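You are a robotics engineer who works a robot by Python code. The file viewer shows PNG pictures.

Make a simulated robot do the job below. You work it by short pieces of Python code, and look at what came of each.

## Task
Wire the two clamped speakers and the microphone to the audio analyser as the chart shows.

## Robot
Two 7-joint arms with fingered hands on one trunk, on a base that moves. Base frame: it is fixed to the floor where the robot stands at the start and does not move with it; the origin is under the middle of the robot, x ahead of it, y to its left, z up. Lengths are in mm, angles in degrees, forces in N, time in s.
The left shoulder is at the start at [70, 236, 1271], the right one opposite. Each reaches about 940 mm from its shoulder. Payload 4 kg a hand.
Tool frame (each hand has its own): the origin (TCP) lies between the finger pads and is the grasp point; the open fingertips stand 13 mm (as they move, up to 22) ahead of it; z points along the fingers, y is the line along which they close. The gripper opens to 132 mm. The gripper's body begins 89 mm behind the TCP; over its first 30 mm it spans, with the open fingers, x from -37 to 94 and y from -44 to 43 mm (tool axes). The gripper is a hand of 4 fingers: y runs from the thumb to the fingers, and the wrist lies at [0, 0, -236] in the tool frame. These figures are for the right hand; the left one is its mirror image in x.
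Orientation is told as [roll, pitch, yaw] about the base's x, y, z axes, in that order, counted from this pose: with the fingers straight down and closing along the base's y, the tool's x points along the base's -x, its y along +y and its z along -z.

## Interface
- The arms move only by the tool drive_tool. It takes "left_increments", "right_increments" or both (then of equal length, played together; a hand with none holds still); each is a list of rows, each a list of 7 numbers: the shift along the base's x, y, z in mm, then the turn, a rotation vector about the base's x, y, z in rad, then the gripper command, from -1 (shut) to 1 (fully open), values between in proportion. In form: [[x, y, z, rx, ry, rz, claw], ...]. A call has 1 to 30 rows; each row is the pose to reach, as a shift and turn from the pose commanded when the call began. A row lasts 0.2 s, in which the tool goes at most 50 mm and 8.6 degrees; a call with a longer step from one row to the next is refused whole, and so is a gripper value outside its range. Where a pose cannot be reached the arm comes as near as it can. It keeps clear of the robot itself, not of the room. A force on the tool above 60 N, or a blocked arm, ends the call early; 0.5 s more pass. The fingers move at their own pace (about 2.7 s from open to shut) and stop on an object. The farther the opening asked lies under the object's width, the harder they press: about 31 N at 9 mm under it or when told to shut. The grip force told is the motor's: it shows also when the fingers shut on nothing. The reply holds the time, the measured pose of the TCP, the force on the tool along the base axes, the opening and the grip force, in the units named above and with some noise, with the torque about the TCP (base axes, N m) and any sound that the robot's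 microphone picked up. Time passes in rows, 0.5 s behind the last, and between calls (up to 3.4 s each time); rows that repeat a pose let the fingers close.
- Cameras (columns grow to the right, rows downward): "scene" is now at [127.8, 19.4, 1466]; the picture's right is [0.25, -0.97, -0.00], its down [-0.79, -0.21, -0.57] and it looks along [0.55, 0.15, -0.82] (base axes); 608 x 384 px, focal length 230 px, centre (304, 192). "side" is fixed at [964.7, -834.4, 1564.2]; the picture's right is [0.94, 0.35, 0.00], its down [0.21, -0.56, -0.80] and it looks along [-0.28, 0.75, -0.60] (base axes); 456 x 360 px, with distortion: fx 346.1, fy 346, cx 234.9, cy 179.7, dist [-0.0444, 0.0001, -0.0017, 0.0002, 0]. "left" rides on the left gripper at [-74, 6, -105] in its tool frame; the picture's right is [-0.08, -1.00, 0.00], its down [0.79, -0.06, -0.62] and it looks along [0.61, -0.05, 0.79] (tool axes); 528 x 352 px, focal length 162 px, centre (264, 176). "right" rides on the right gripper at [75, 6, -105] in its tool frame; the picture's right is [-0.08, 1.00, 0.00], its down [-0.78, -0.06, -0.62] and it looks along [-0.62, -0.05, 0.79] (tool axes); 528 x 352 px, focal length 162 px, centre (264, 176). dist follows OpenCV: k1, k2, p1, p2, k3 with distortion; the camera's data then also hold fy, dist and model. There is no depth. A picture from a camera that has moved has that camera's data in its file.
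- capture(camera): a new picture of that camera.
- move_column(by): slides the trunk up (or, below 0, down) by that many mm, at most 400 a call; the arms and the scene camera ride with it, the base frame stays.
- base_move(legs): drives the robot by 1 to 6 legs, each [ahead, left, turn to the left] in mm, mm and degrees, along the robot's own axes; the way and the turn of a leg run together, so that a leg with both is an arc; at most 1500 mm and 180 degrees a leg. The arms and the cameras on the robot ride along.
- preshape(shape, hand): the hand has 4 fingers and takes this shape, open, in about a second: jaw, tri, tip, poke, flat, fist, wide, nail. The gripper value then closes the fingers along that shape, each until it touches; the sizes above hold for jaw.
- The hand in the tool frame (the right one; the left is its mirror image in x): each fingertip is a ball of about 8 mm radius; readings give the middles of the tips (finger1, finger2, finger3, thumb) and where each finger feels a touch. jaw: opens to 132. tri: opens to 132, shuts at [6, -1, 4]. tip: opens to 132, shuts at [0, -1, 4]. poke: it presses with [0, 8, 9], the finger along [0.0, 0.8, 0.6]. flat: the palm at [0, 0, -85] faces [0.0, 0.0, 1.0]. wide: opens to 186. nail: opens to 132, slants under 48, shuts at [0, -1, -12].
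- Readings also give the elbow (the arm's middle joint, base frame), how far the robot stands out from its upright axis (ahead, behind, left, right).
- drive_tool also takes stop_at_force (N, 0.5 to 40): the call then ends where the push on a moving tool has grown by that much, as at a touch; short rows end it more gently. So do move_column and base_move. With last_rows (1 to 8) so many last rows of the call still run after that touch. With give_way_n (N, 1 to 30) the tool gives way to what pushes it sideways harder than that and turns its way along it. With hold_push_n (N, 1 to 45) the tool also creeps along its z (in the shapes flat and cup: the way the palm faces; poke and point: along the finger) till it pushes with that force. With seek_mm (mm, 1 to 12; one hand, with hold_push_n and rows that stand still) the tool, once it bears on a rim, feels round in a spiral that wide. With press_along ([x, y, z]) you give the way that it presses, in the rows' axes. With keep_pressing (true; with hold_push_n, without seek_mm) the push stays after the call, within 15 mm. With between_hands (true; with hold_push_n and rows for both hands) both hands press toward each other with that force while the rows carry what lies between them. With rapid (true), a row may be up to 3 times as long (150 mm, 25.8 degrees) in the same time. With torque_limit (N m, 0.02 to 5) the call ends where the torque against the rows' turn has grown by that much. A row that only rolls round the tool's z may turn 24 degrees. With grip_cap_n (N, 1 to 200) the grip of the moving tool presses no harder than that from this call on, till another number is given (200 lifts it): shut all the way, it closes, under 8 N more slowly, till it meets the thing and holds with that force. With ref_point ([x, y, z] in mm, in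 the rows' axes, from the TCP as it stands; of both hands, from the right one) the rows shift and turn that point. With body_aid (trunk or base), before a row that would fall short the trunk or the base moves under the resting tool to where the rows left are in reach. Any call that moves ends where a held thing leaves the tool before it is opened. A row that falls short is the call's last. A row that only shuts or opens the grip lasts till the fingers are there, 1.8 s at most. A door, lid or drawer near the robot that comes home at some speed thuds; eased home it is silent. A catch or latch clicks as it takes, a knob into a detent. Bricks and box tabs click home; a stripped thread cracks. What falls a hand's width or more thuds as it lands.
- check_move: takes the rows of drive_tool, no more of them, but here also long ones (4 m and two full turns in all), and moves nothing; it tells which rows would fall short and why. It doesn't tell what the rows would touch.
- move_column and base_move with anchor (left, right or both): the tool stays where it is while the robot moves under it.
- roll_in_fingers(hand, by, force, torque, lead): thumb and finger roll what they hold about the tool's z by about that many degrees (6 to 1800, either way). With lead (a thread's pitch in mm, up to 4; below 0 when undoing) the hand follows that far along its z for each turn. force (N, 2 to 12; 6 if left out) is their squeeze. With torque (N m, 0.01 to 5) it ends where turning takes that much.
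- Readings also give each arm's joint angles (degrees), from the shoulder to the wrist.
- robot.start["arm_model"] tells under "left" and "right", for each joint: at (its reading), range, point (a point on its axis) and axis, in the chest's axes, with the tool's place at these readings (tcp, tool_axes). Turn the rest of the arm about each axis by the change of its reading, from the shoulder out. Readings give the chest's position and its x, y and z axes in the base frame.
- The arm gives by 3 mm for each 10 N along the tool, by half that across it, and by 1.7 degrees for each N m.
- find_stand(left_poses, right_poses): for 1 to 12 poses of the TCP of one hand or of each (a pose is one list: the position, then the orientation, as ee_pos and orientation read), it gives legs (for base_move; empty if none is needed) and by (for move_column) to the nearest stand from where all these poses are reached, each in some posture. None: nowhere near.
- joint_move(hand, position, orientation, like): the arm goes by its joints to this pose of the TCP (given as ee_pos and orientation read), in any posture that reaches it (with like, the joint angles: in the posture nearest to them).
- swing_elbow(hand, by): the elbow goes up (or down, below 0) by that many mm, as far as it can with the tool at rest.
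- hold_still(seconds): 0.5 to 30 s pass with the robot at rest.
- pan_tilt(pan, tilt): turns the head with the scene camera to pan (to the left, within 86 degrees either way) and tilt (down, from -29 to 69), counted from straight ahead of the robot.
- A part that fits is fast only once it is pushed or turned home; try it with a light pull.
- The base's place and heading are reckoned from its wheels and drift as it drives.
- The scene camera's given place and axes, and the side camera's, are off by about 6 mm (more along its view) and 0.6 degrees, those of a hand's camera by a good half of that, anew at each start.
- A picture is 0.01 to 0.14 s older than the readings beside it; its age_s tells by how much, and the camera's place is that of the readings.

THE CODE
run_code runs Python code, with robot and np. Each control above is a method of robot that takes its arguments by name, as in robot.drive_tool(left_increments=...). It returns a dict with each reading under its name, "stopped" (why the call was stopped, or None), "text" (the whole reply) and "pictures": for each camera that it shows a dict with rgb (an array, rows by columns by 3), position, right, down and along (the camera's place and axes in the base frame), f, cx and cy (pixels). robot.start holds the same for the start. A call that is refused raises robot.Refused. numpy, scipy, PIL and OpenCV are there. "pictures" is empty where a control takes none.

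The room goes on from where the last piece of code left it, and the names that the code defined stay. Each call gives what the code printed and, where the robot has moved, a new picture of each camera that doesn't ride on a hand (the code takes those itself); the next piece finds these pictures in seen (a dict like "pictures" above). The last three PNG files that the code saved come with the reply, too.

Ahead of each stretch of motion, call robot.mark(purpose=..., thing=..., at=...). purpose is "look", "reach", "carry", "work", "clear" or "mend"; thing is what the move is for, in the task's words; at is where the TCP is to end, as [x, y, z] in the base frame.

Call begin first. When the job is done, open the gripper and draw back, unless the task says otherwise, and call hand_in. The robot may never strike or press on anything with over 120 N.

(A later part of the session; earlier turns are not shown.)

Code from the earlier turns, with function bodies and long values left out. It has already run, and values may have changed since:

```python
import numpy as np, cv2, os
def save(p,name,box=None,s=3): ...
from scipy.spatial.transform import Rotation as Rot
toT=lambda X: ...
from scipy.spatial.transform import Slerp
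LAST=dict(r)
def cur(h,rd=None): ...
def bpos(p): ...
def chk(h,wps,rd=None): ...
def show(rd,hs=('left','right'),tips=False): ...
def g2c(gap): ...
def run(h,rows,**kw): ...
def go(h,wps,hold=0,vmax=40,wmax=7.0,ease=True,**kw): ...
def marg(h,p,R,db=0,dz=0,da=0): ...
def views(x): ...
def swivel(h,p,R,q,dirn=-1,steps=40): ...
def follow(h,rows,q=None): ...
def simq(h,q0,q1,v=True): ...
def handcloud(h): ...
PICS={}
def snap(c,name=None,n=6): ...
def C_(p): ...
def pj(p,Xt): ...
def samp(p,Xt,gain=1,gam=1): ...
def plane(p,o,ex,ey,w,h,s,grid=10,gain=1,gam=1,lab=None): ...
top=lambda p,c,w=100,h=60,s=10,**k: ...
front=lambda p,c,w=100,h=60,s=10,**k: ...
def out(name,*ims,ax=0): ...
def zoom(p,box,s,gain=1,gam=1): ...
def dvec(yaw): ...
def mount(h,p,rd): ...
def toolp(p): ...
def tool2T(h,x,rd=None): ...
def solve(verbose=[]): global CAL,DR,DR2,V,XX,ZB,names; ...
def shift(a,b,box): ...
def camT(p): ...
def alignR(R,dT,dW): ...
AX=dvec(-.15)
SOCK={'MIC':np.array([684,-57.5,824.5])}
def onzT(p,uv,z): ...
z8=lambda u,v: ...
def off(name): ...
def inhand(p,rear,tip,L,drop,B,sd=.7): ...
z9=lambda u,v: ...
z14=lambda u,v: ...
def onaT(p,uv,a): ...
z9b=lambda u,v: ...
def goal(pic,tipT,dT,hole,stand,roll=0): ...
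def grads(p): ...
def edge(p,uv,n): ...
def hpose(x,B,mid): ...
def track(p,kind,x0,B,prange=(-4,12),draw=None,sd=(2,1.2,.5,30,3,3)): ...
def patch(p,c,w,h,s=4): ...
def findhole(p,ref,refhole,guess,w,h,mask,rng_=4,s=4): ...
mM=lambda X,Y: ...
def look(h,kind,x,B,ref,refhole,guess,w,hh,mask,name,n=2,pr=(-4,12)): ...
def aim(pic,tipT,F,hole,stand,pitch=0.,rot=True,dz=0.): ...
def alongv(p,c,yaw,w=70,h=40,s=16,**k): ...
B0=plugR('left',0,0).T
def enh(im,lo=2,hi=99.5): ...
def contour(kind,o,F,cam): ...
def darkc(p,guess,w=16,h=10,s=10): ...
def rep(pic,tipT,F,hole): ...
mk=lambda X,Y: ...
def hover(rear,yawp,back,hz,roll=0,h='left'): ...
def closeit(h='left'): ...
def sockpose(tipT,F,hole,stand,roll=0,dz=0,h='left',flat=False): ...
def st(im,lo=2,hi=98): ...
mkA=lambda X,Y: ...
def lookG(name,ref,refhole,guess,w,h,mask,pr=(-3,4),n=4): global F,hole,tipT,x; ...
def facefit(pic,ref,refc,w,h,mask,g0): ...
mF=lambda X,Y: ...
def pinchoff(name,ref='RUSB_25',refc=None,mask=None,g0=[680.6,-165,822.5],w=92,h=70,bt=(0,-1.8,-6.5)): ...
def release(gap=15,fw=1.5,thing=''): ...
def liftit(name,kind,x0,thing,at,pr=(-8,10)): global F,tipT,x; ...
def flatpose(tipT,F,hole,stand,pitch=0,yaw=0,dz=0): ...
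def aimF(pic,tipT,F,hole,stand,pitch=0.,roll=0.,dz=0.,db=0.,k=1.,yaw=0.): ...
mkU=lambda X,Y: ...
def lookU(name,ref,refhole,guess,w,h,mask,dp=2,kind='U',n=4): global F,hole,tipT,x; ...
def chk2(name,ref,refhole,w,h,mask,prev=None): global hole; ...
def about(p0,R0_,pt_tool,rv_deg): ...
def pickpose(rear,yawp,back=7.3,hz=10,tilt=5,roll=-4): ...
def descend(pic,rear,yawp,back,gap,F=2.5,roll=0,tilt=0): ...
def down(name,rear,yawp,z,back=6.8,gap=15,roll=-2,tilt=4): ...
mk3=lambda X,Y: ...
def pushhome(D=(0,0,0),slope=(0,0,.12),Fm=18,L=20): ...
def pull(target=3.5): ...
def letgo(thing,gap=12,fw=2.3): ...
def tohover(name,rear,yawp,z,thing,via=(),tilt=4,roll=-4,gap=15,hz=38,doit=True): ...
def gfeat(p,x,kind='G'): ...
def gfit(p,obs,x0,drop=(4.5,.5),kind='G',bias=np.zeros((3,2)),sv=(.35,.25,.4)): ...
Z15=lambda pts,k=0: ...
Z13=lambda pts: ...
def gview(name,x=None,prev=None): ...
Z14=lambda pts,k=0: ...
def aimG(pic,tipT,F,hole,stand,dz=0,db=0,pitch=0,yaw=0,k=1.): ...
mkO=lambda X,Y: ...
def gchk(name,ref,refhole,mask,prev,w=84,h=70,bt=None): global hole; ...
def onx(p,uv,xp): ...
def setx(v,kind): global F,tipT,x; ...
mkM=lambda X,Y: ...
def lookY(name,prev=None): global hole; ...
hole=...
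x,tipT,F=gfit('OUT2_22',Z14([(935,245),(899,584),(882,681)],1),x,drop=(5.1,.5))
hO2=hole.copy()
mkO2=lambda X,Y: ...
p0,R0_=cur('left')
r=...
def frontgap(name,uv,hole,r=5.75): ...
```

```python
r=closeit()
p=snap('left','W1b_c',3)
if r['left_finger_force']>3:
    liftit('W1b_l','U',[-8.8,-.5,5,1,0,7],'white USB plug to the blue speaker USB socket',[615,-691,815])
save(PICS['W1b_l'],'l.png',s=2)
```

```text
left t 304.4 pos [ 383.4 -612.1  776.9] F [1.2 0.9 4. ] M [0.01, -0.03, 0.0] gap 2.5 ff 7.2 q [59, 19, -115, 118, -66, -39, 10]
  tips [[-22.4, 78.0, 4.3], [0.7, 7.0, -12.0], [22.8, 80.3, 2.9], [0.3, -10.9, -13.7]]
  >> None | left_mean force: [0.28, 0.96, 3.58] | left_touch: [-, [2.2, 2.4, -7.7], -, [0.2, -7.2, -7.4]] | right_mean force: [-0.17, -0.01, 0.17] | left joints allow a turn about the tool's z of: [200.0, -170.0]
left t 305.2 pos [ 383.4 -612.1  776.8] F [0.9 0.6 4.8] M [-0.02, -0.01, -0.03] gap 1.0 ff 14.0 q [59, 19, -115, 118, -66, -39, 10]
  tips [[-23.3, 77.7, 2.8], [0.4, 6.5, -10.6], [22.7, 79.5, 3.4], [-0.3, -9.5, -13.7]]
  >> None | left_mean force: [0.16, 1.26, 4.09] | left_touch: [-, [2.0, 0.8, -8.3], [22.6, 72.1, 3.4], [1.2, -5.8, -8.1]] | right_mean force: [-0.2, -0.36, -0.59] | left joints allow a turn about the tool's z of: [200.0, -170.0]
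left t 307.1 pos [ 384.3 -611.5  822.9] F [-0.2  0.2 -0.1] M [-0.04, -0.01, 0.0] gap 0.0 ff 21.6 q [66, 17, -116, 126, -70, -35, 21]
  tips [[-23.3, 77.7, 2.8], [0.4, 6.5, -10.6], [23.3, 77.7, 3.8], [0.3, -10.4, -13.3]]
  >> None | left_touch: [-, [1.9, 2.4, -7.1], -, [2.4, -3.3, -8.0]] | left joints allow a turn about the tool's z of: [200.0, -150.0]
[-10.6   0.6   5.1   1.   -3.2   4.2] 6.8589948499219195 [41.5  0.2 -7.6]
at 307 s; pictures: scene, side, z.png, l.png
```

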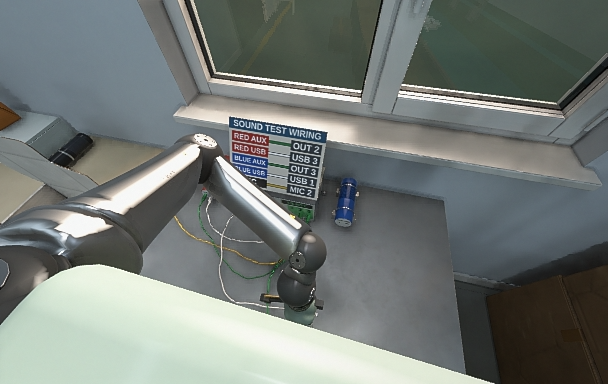

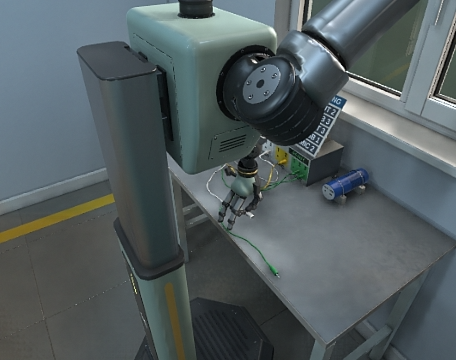

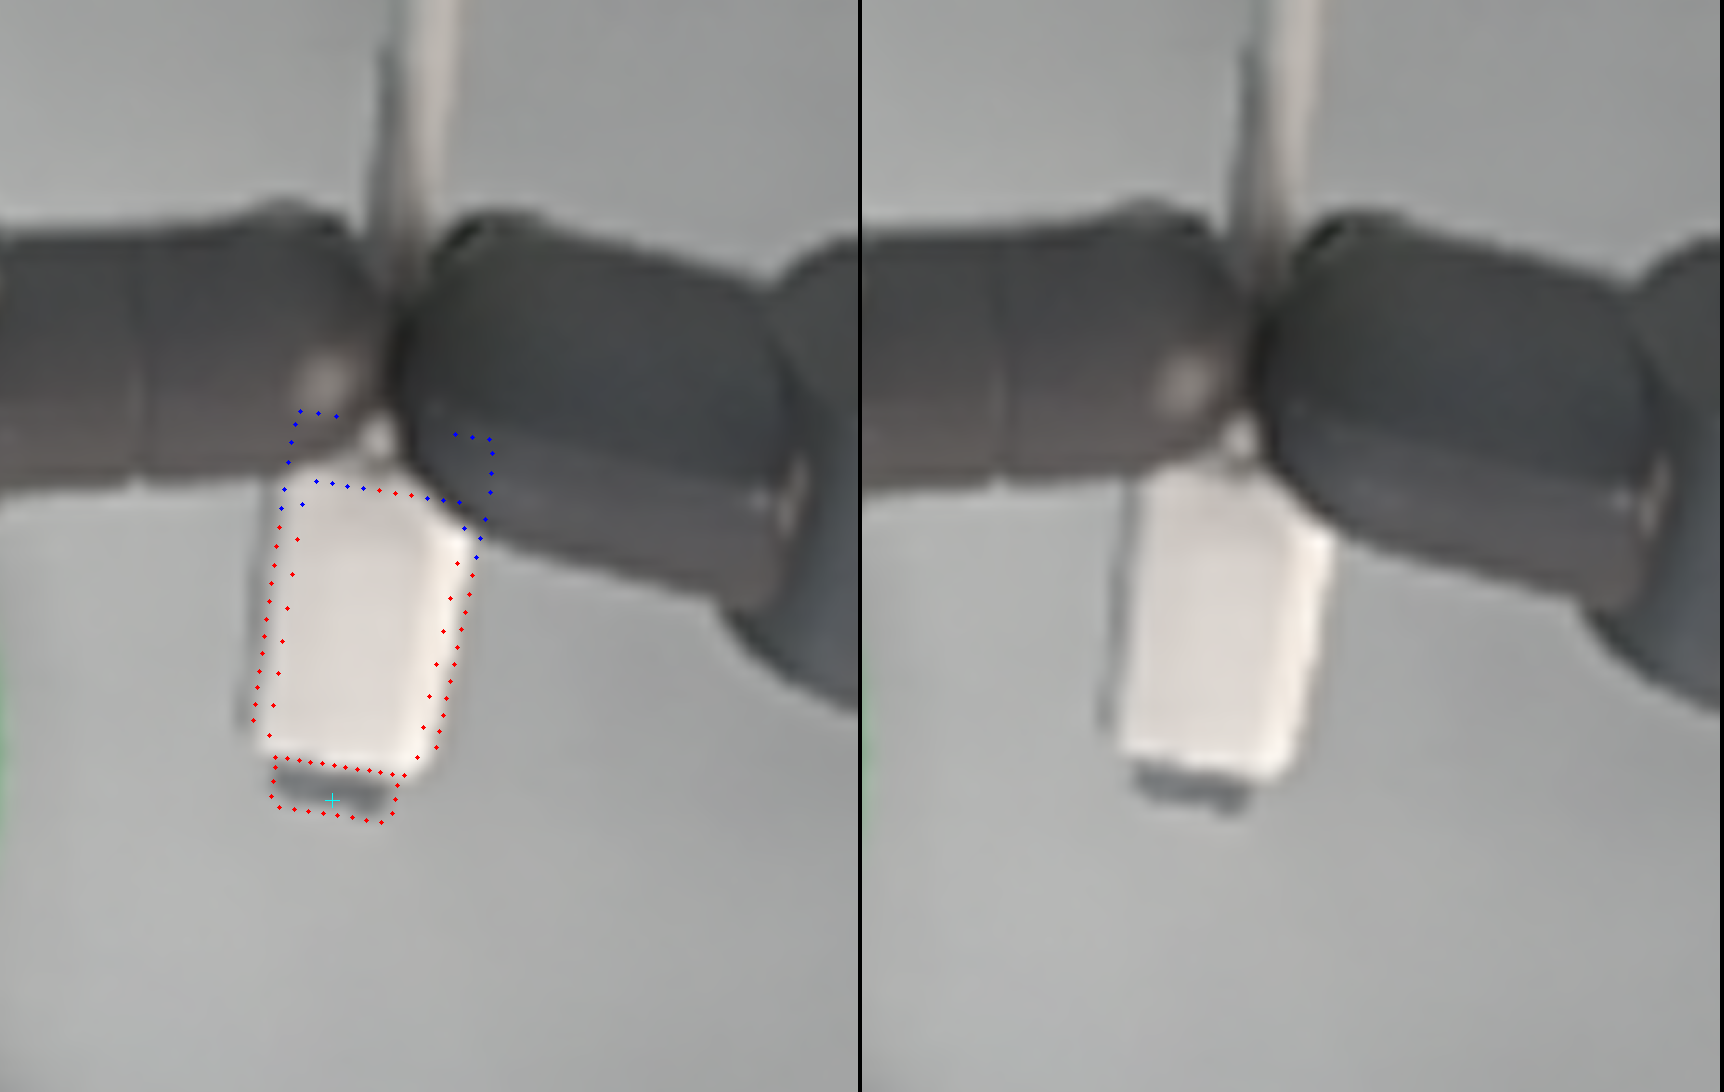

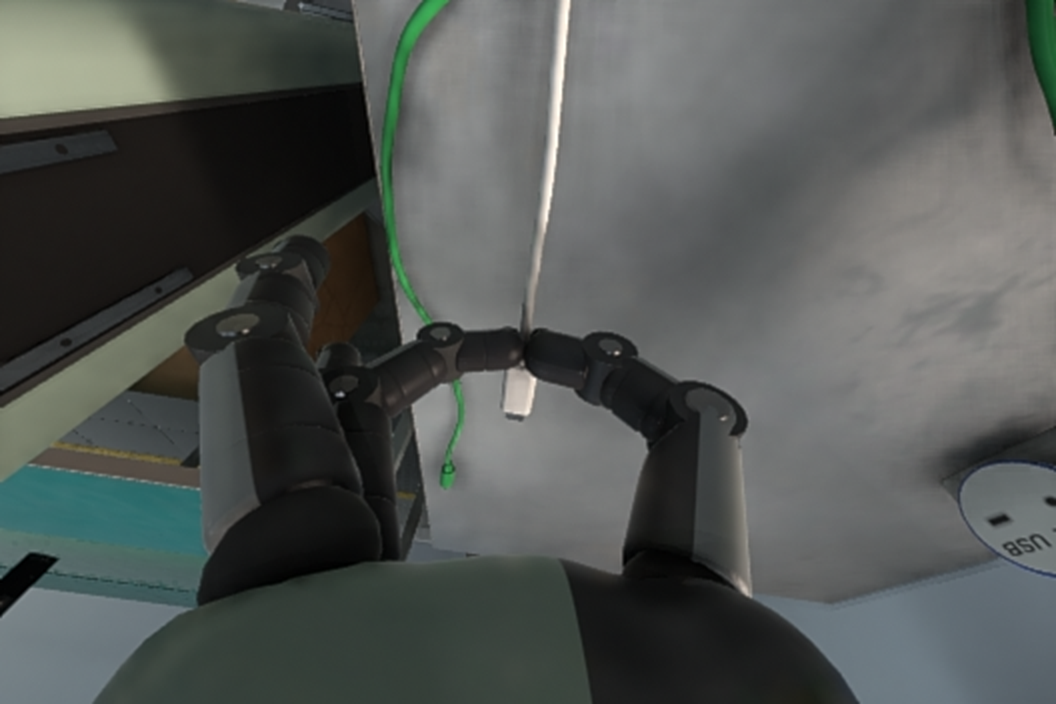

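```python
setx([-9.8,-.5,5.,2.,-1.8,6.],'U')
p0,R0_=cur('left')
Ps,Rs_=flatpose(tipT,F,SOCK['BUSB'],23,pitch=.8,yaw=-.3,dz=1.5)
Rm=Slerp([0,1],Rot.from_matrix([R0_,Rs_]))([.4,1]).as_matrix()
wps=[(np.array([450,-655,850.]),Rm[0],-1),(Ps+[-55,0,22],Rm[1],-1),(Ps,Rs_,-1)]
print(Ps,Rs_.round(2).tolist());t=chk('left',[(w[0],w[1]) for w in wps]+[(Ps+AX*30,Rs_)]);print(t)
if t.startswith('every'):
    robot.mark(purpose='carry',thing='white USB plug to the blue speaker USB socket',at=bpos(Ps))
    r=go('left',wps,vmax=26,wmax=6,hold=1);show(r,['left'],True);print(toT(np.array(r['left_elbow'])))
    p=snap('left','BUSB_22',4)
    x,tipT,F,sc=track(p,'U',x,B0,prange=(-3,3),draw=1,sd=(.3,1,.3,10,3,3));print(x,sc,tipT)
    hole,ang,sz=darkc(p,SOCK['BUSB']);print(hole,ang,sz);rep('BUSB_22',tipT,F,hole)
    out('z.png',p['ov'],zoom(p,(232,148,298,232),13,gam=.6),ax=1);save(p,'l.png',s=2)
```

```text
[ 616.7 -692.1  815.6] [[1.0, 0.02, -0.02], [0.02, -0.99, -0.1], [-0.02, 0.1, -0.99]]
every row is in reach
left fingertips at the last pose, as now bent (base frame): [[992.0, 30.0, 820.0], [947.0, 91.0, 826.0], [1019.0, 68.0, 818.0], [933.0, 101.0, 826.0]]
left t 311.3 pos [ 614.6 -693.6  813.6] F [-0.5 -0.   0.2] M [0.0, 0.03, 0.0] gap 0.0 ff 21.8 q [69, 10, -101, 86, -68, -17, 76]
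  tips [[-23.3, 77.7, 2.8], [0.4, 6.5, -10.6], [23.3, 77.7, 3.8], [0.3, -10.4, -13.3]]
  >> None | left_touch: [-, [2.2, 1.5, -6.2], -, [2.4, -4.0, -6.9]] | left joints allow a turn about the tool's z of: [270.0, -100.0]
[ 570.8 -399.4 1209.5]
[-9.8 -0.8  4.9  3.  -1.7  7.2] 6.1416424377908525 [40.8  0.5 -9.2]
[ 680.6 -690.9  822.9] -0.4 (9.2, 3.1)
BUSB_22 tip-hole [-26.82, -0.97, 0.86] yaw 0.2 pitch 1.7 roll 1.2
at 311 s; pictures: scene, side, z.png, l.png
```

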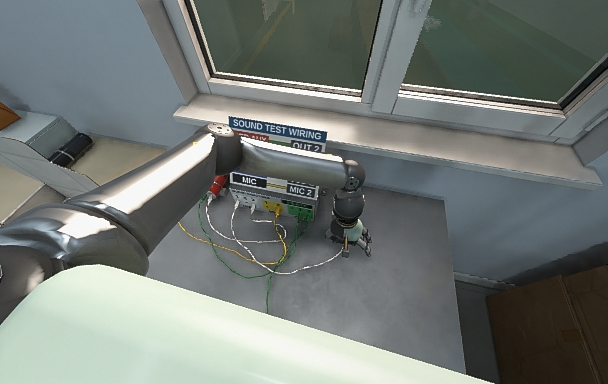

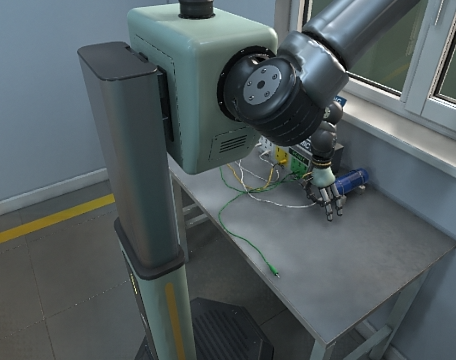

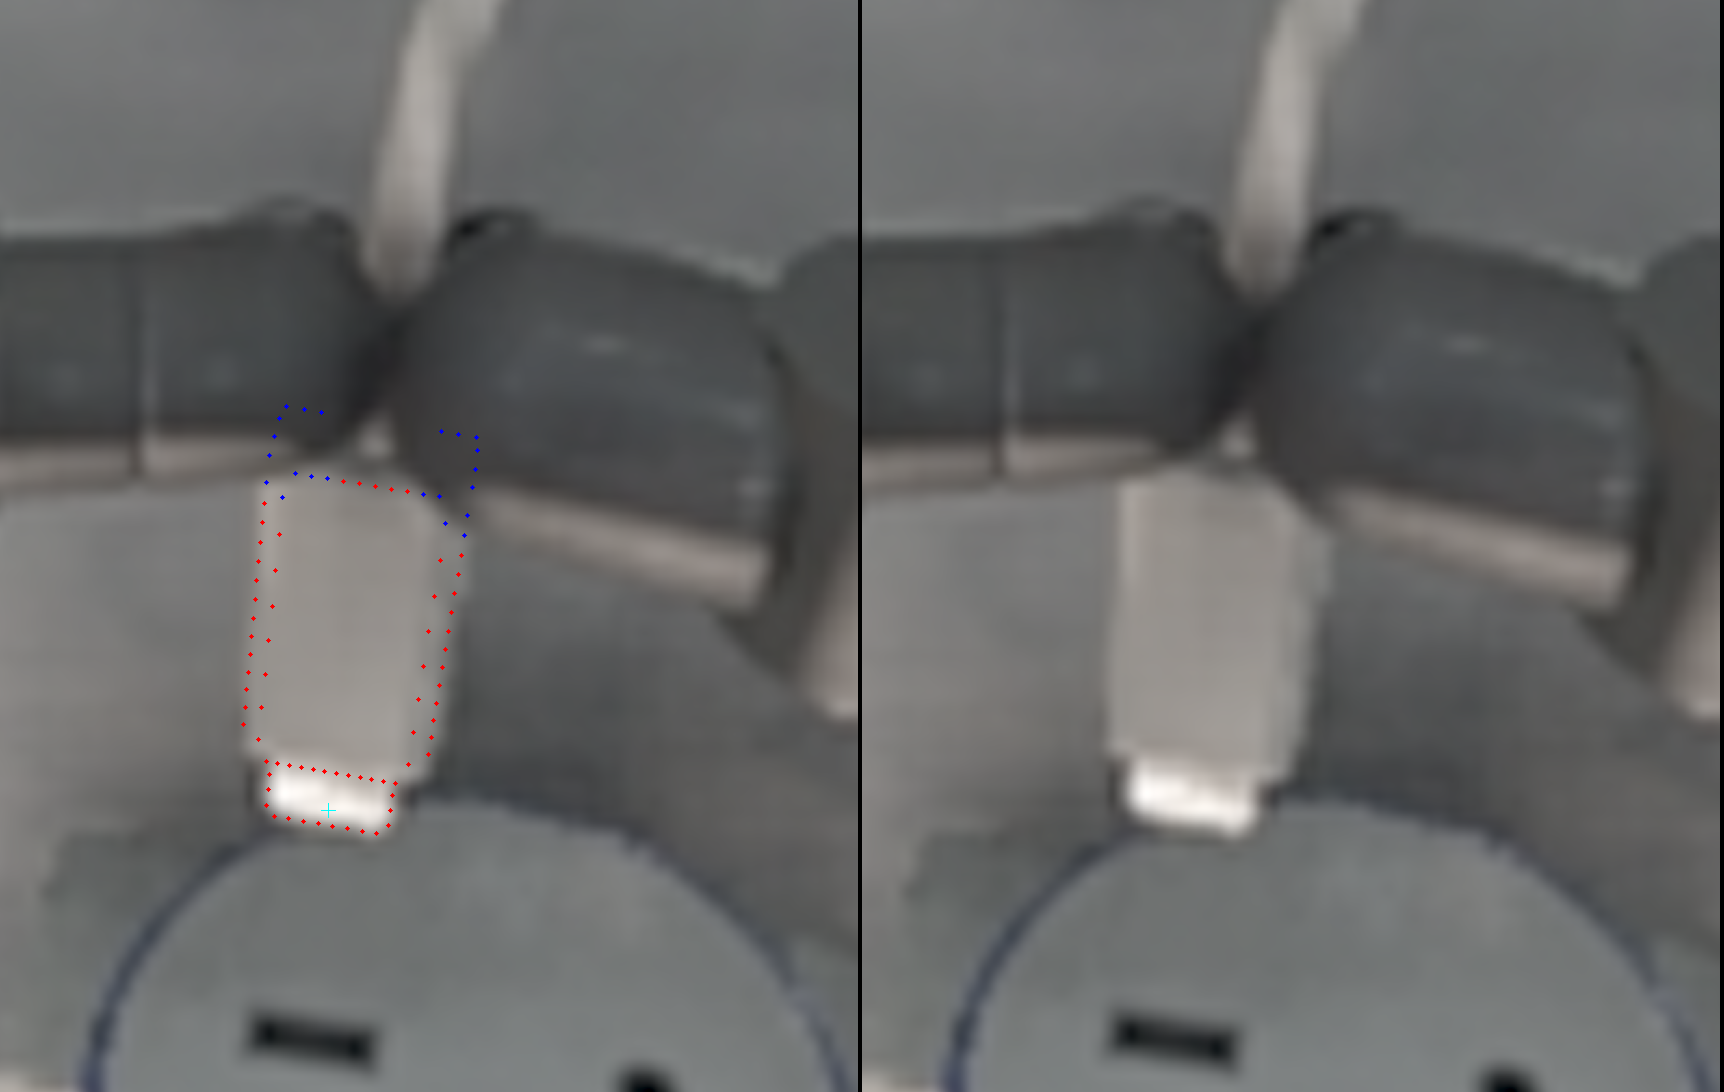

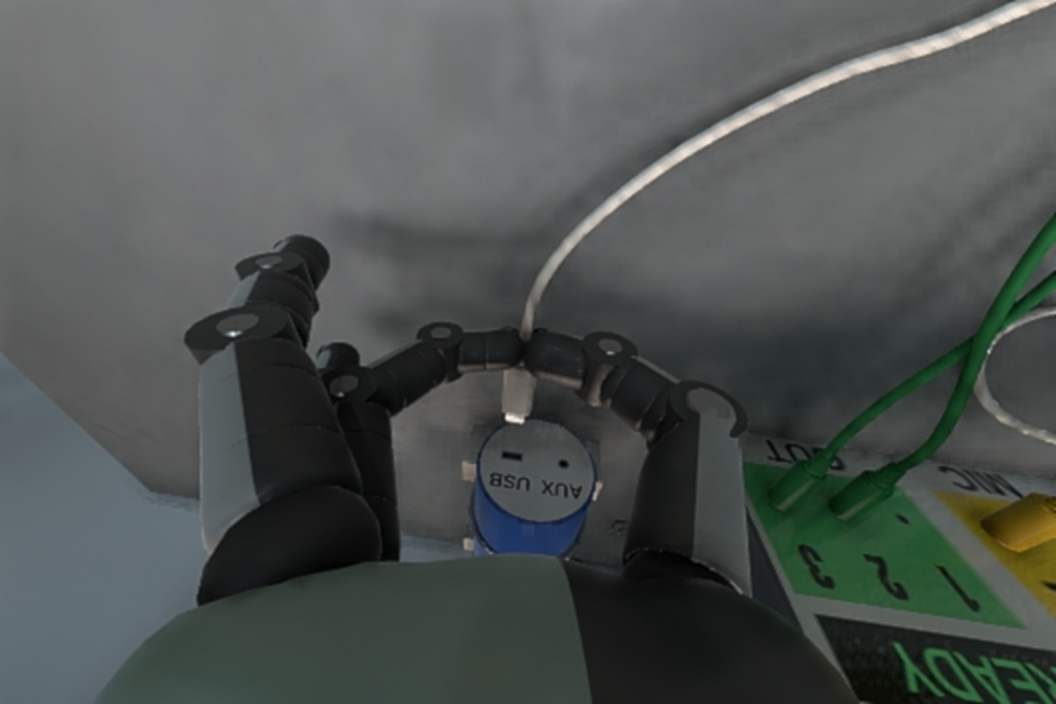

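```python
hB=hole.copy()
P,R=aimF('BUSB_22',tipT,F,hole,4.3,pitch=-.3,roll=.5,yaw=0,dz=0,db=-.5)
r=go('left',[(P,R,-1)],vmax=9,hold=1);show(r,['left'],True)
lookU('BUSB_3','BUSB_22',hB,hB,80,44,mk)
```

```text
shift [22.26, 0.51, 0.57] turn [-0.7, 2.0, -0.2]
left t 312.3 pos [ 636.8 -693.7  814.4] F [ 0.1 -0.9 -0.3] M [0.01, -0.03, 0.03] gap 0.0 ff 21.4 q [70, 10, -100, 80, -67, -12, 71]
  tips [[-23.3, 77.7, 2.8], [0.4, 6.5, -10.6], [23.3, 77.7, 3.8], [0.3, -10.4, -13.3]]
  >> None | left_touch: [-, [2.5, 2.6, -5.9], -, [1.2, -2.8, -7.2]] | left joints allow a turn about the tool's z of: [270.0, -110.0]
[-10.   -1.    4.7   4.   -1.6   7.7] sc 6.0 0.91 [ 680.6 -691.5  822.3]
BUSB_3 tip-hole [-4.53, -0.15, 0.32] yaw 0.3 pitch 0.9 roll 1.1
at 312 s; pictures: scene, side, z.png
```

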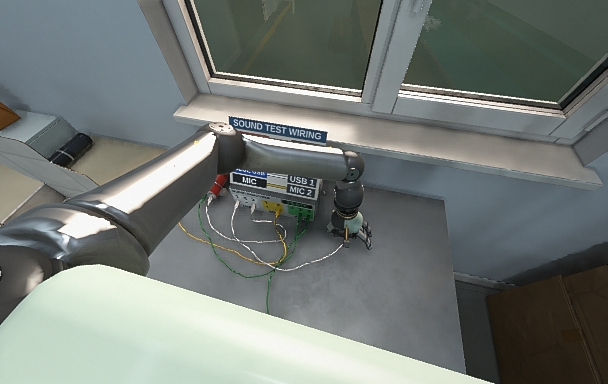

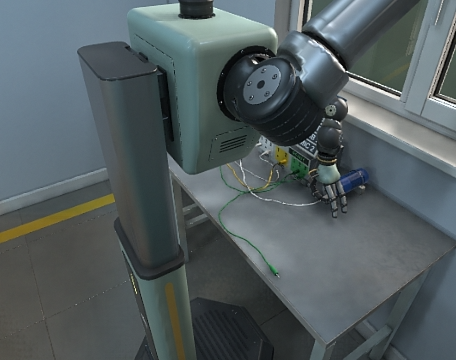

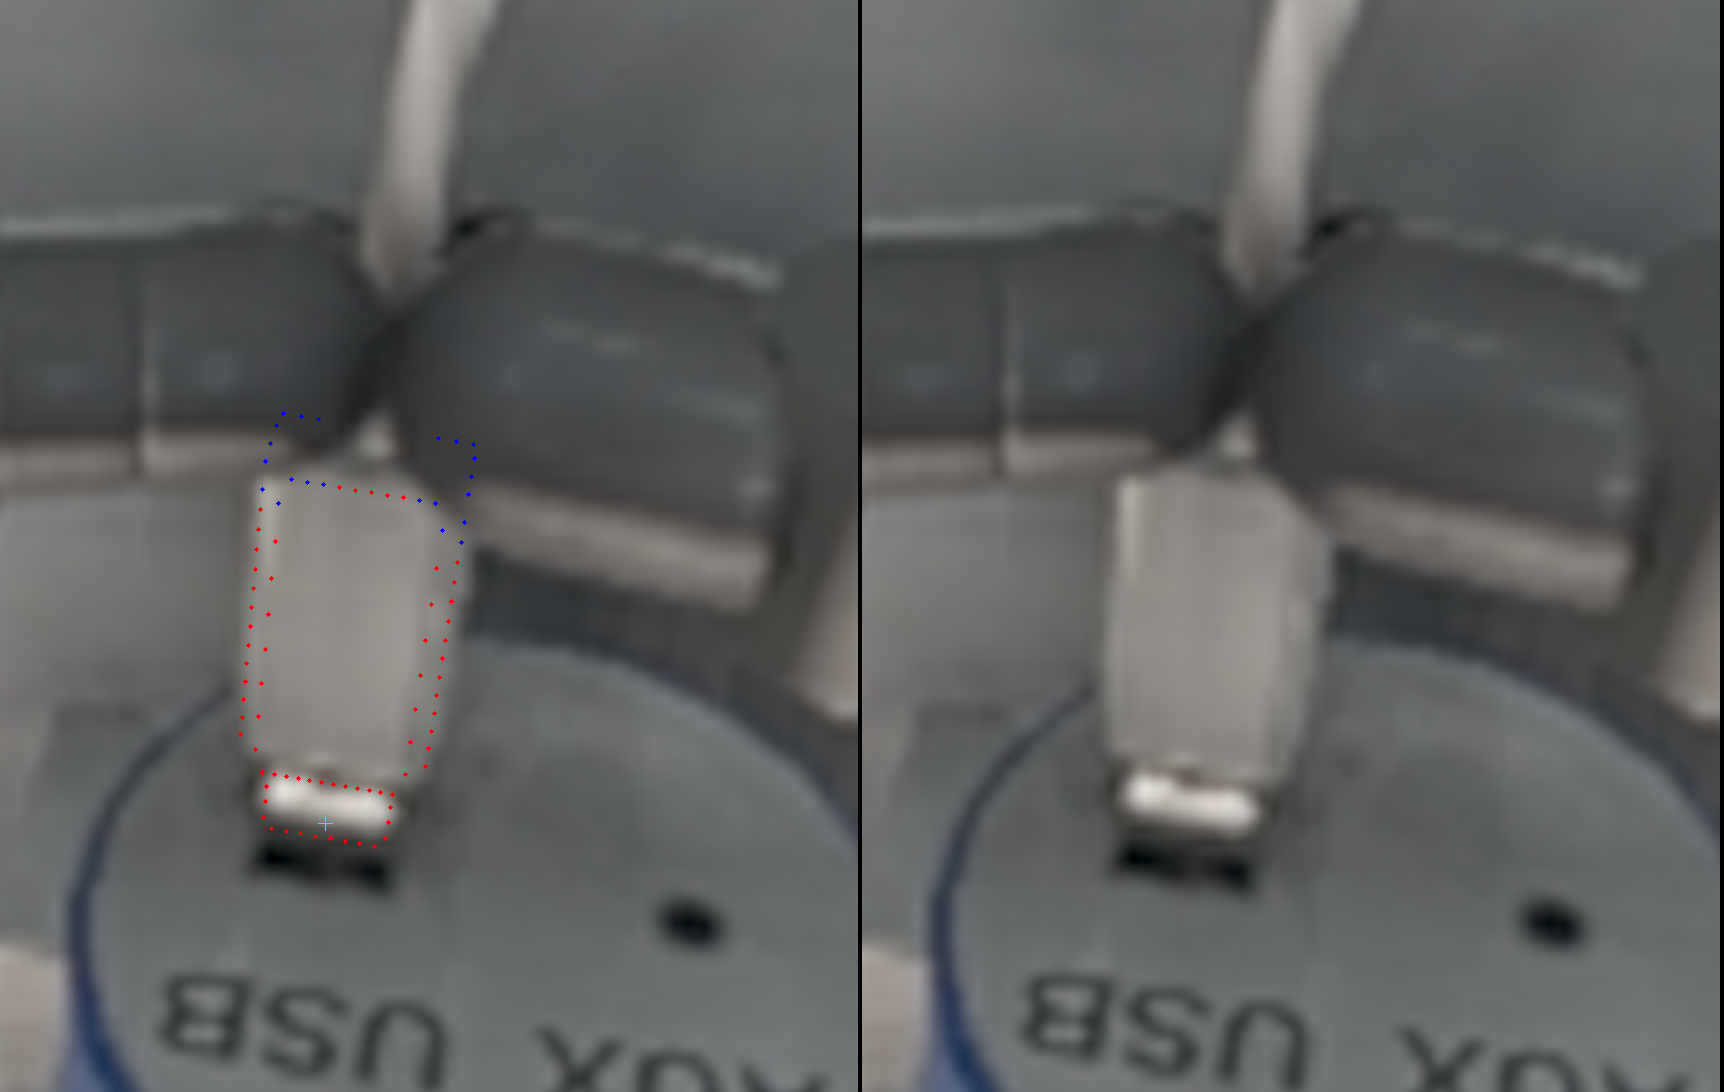

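```python
import inspect
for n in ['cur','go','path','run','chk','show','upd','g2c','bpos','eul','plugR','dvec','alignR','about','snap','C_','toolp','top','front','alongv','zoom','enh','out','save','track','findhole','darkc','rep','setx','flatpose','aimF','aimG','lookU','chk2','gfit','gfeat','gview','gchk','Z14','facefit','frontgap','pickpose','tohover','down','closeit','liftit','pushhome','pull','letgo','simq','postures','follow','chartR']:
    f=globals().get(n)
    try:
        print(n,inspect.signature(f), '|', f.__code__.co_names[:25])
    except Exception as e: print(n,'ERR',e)
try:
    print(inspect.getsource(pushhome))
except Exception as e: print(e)
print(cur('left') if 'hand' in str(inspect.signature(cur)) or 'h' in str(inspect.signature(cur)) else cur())
print(x,tipT,hB)
```

```text
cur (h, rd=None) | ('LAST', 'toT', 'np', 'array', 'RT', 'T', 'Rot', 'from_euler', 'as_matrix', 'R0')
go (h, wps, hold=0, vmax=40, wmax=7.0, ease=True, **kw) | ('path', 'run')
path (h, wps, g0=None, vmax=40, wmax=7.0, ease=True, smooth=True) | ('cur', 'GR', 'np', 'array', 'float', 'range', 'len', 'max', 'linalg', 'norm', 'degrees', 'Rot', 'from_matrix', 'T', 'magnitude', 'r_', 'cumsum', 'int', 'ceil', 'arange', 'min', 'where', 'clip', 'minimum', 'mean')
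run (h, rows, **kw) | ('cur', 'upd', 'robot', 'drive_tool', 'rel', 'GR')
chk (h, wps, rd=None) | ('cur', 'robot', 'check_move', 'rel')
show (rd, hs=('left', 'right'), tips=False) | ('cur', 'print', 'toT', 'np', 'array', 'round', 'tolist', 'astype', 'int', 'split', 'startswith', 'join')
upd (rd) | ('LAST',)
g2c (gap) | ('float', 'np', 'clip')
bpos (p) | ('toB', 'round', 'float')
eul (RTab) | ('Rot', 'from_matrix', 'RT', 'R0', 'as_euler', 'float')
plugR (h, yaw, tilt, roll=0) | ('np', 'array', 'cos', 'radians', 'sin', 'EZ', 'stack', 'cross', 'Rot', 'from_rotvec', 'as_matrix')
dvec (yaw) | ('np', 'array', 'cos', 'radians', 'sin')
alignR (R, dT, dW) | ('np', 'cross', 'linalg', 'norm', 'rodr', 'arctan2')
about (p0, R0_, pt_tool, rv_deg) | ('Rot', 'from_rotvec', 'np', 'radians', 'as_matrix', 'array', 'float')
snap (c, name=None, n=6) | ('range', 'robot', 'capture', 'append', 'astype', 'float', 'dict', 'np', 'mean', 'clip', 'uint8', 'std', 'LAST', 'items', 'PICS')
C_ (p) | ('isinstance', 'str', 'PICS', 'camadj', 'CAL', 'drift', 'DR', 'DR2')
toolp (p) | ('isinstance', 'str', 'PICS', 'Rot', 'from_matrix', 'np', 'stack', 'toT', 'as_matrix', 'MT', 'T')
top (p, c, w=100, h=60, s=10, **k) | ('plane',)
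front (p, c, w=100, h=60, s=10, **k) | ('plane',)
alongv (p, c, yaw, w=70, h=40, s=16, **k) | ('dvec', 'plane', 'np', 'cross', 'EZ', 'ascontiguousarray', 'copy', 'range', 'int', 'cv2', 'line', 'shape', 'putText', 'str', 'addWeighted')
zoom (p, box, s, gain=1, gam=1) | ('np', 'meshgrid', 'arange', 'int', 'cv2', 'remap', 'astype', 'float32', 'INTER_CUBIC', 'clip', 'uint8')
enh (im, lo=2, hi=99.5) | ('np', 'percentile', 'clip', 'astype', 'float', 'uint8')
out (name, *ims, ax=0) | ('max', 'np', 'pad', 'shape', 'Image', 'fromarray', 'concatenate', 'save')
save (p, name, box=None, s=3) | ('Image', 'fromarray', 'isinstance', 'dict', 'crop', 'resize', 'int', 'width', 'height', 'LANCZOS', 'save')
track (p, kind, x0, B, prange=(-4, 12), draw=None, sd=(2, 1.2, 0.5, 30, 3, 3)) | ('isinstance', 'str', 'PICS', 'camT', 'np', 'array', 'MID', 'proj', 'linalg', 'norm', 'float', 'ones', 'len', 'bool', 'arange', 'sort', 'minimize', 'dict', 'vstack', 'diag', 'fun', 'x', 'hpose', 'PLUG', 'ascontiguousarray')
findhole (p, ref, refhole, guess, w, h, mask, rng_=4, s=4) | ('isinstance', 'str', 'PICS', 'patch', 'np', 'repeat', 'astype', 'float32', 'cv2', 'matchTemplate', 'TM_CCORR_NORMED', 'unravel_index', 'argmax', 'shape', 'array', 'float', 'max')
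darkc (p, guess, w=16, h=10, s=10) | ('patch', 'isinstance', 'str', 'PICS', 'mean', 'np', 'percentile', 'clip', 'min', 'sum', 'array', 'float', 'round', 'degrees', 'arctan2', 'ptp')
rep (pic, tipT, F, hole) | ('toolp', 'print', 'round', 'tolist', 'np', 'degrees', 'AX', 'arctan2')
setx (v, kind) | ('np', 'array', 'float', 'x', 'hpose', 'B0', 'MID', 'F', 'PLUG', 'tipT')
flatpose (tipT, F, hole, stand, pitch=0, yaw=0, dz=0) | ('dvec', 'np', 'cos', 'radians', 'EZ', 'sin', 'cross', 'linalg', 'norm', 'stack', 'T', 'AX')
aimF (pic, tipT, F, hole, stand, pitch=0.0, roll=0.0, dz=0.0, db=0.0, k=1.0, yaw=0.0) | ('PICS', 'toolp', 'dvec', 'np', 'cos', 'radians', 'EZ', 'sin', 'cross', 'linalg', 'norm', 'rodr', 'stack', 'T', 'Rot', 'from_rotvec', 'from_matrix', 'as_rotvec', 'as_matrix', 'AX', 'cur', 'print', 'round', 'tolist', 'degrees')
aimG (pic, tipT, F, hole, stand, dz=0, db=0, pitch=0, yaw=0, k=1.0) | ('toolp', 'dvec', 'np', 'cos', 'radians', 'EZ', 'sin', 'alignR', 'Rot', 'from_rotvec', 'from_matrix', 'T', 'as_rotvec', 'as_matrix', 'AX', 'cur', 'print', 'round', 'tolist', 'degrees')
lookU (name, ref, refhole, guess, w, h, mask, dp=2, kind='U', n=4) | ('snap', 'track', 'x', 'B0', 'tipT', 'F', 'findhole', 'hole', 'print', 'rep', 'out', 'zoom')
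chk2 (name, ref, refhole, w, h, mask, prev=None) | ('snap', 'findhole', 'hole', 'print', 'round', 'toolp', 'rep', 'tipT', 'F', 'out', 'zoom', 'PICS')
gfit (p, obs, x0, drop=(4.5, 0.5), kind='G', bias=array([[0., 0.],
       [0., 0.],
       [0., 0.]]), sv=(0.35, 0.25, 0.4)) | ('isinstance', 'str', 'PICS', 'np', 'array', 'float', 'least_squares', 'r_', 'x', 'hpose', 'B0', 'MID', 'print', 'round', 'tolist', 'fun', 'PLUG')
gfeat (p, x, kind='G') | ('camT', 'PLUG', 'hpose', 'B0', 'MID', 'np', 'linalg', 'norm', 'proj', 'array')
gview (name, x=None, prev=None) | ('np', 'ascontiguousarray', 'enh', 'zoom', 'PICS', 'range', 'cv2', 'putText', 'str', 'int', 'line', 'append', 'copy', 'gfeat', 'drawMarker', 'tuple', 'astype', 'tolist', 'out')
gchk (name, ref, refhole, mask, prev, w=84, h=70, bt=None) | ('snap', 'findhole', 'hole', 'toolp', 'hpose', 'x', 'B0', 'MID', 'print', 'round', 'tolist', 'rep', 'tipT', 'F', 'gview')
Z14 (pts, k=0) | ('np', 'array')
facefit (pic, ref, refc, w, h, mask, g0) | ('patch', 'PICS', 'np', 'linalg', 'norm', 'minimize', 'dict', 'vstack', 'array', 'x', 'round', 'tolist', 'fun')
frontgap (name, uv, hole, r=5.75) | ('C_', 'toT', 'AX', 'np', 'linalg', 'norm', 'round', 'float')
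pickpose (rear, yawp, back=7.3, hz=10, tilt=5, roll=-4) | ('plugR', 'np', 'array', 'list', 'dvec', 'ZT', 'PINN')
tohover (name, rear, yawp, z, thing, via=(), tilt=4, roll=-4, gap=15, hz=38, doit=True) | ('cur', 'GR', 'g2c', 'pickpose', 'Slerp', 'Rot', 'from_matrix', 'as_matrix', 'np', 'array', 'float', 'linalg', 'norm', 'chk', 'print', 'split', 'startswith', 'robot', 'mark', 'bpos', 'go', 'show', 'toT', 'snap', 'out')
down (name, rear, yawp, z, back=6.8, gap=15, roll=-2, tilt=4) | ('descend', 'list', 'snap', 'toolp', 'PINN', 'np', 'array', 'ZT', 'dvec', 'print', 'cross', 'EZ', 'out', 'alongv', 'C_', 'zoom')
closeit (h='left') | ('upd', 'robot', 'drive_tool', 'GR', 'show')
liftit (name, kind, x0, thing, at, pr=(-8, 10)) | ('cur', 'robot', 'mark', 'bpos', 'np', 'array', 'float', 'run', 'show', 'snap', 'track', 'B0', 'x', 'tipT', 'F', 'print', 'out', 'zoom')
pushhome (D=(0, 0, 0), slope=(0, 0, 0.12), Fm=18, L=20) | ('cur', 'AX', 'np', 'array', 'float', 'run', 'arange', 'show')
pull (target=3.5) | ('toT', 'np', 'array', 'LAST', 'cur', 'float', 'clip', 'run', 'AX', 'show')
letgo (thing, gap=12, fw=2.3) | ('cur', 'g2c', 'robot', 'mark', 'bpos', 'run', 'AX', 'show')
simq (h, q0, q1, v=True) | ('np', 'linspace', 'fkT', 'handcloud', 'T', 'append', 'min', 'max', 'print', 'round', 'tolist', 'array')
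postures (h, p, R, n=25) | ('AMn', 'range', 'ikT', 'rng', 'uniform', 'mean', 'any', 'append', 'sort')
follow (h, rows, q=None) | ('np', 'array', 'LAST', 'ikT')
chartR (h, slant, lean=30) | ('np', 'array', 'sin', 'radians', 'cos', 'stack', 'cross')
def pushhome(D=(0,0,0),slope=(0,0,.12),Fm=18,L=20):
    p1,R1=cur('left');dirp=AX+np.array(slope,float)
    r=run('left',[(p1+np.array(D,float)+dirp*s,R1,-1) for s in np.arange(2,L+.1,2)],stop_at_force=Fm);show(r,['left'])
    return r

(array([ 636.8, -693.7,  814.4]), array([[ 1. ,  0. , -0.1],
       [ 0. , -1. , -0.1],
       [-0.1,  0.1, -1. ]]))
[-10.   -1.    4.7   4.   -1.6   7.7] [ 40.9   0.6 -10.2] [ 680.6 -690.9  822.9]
at 312 s; pictures: none, as the robot has not moved
```

```python
chk2('BUSB_3b','BUSB_22',hB,80,44,mk,'BUSB_3')
show(LAST,['left'],True)
save(PICS['BUSB_3b'],'l.png',s=2)
```

```text
[ 680.6 -691.5  822.3] 0.91 [ 634.7 -693.1  814.7]
BUSB_3b tip-hole [-4.53, -0.15, 0.32] yaw 0.3 pitch 0.9 roll 1.1
left t 312.3 pos [ 636.8 -693.7  814.4] F [ 0.1 -0.9 -0.3] M [0.01, -0.03, 0.03] gap 0.0 ff 21.4 q [70, 10, -100, 80, -67, -12, 71]
  tips [[-23.3, 77.7, 2.8], [0.4, 6.5, -10.6], [23.3, 77.7, 3.8], [0.3, -10.4, -13.3]]
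  >> None | left_touch: [-, [2.5, 2.6, -5.9], -, [1.2, -2.8, -7.2]] | left joints allow a turn about the tool's z of: [270.0, -110.0]
at 312 s; pictures: z.png, l.png
```

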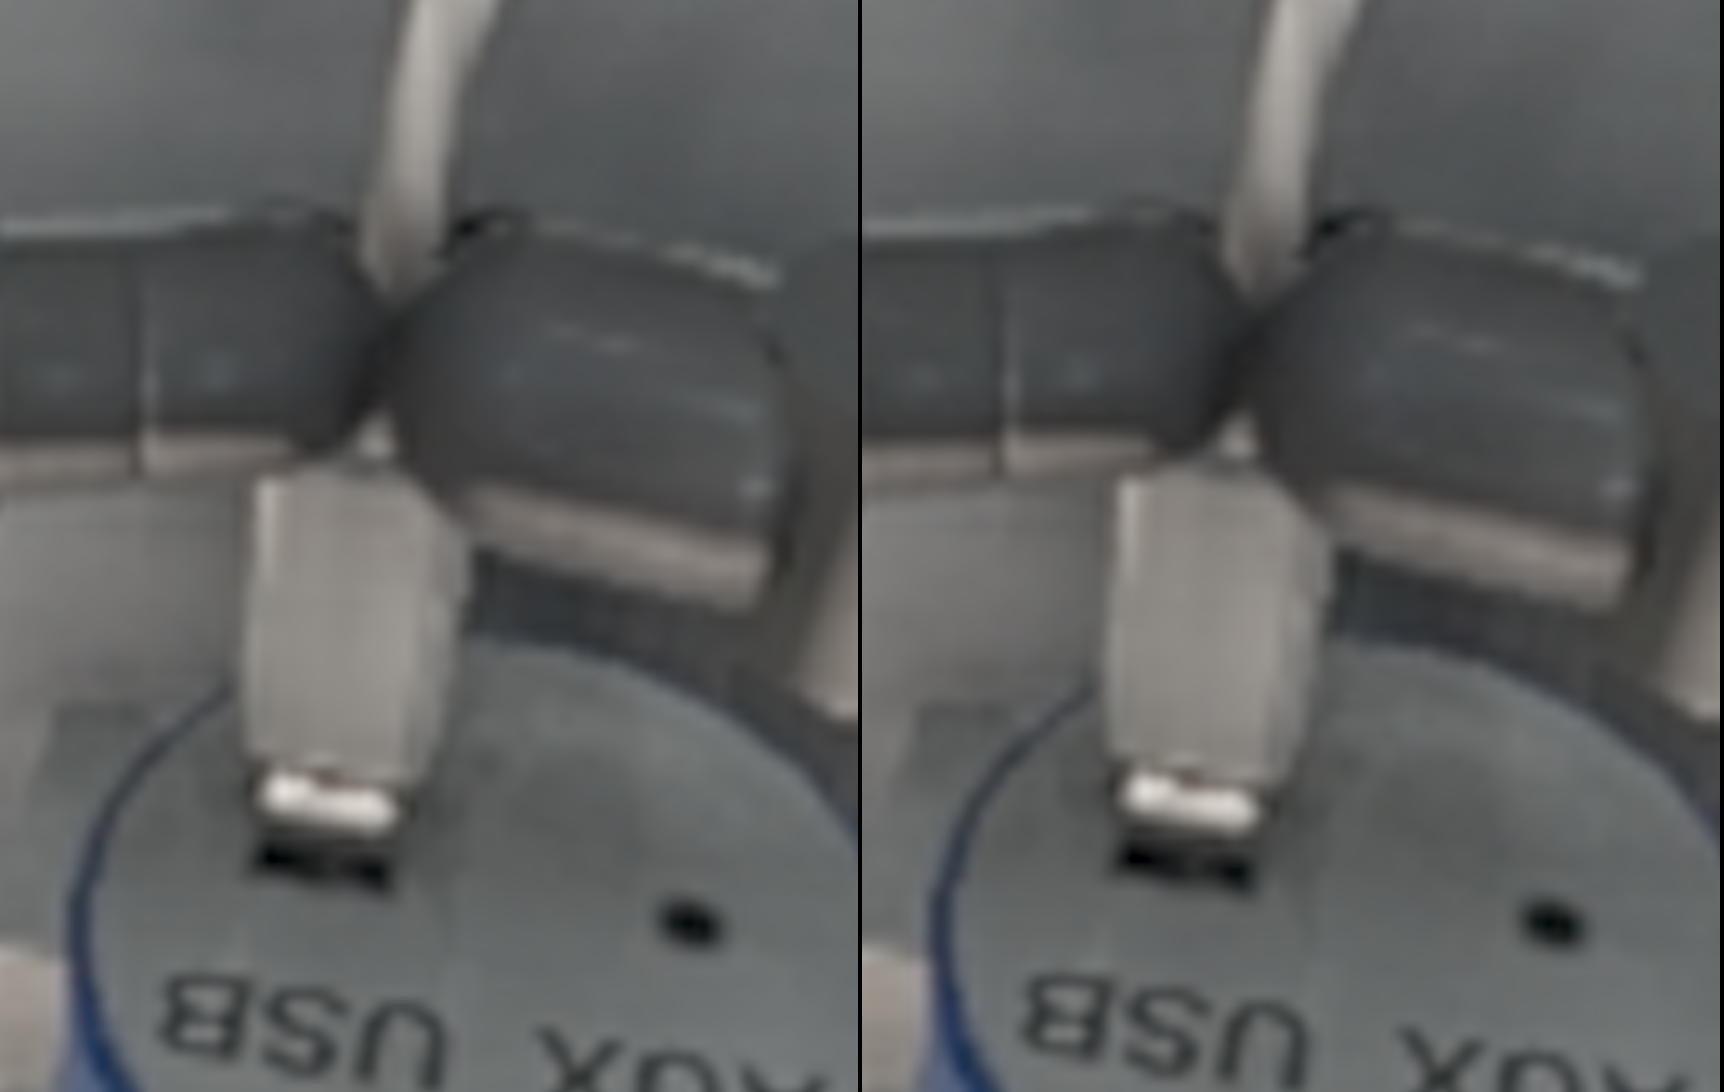

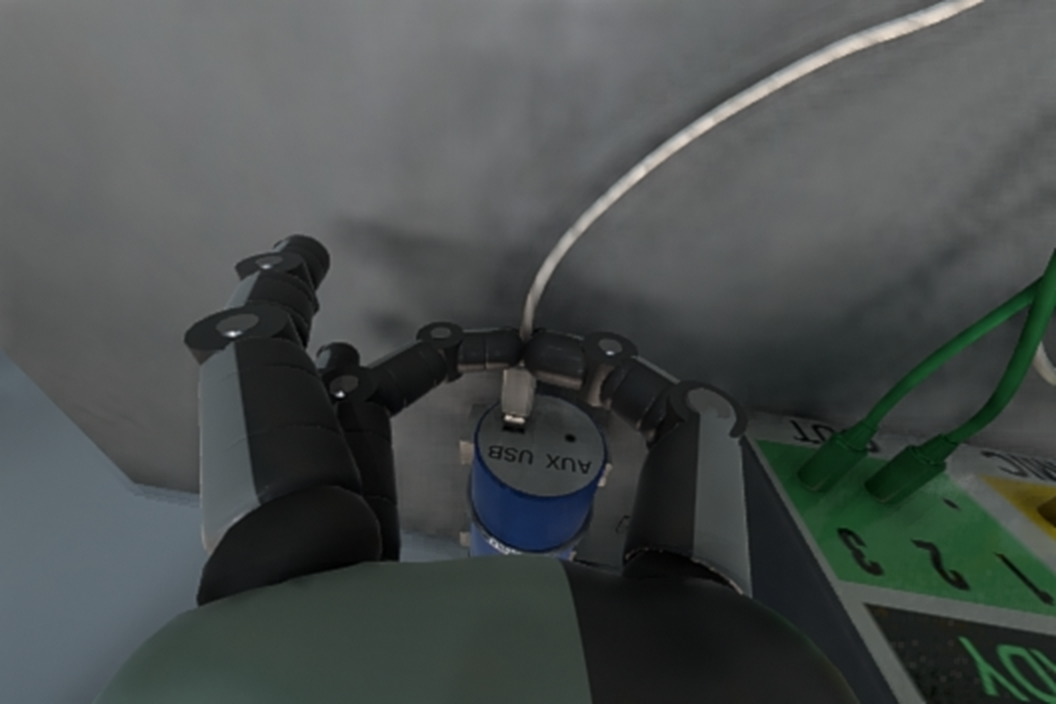

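```python
p0,R0_=cur('left')
robot.mark(purpose='work',thing='white USB plug into blue speaker USB',at=bpos(p0+AX*12))
r=run('left',[(p0+AX*s+[0,0.1,0.4+0.04*s],R0_,-1) for s in np.arange(1.25,8.8,1.25)],stop_at_force=4);show(r,['left'])
chk2('BUSB_1','BUSB_22',hB,80,44,mk,'BUSB_3b')
```

```text
left t 314.2 pos [ 642.8 -694.2  815.4] F [ 0.5  0.7 -1.5] M [0.02, 0.06, -0.01] gap 0.0 ff 22.2 q [70, 9, -100, 79, -68, -12, 70]
  >> stopped in row 7 (left hand): the force on the tool changed by as much as was asked; the commanded pose now lies on the row's line, as far along as the tool got | left_touch: [-, [2.9, 2.1, -6.2], -, [2.1, -3.0, -7.3]] | left joints allow a turn about the tool's z of: [270.0, -110.0] | stopped in row 7 (left hand): the force on the tool changed by as much as was asked; the commanded pose now lies on the row's line, as far along as the tool got
[ 680.6 -691.7  822.7] 0.92 [ 640.3 -693.4  816.5]
BUSB_1 tip-hole [1.1, -0.21, 1.63] yaw 0.4 pitch 1.0 roll 1.0
at 314 s; pictures: scene, side, z.png
```

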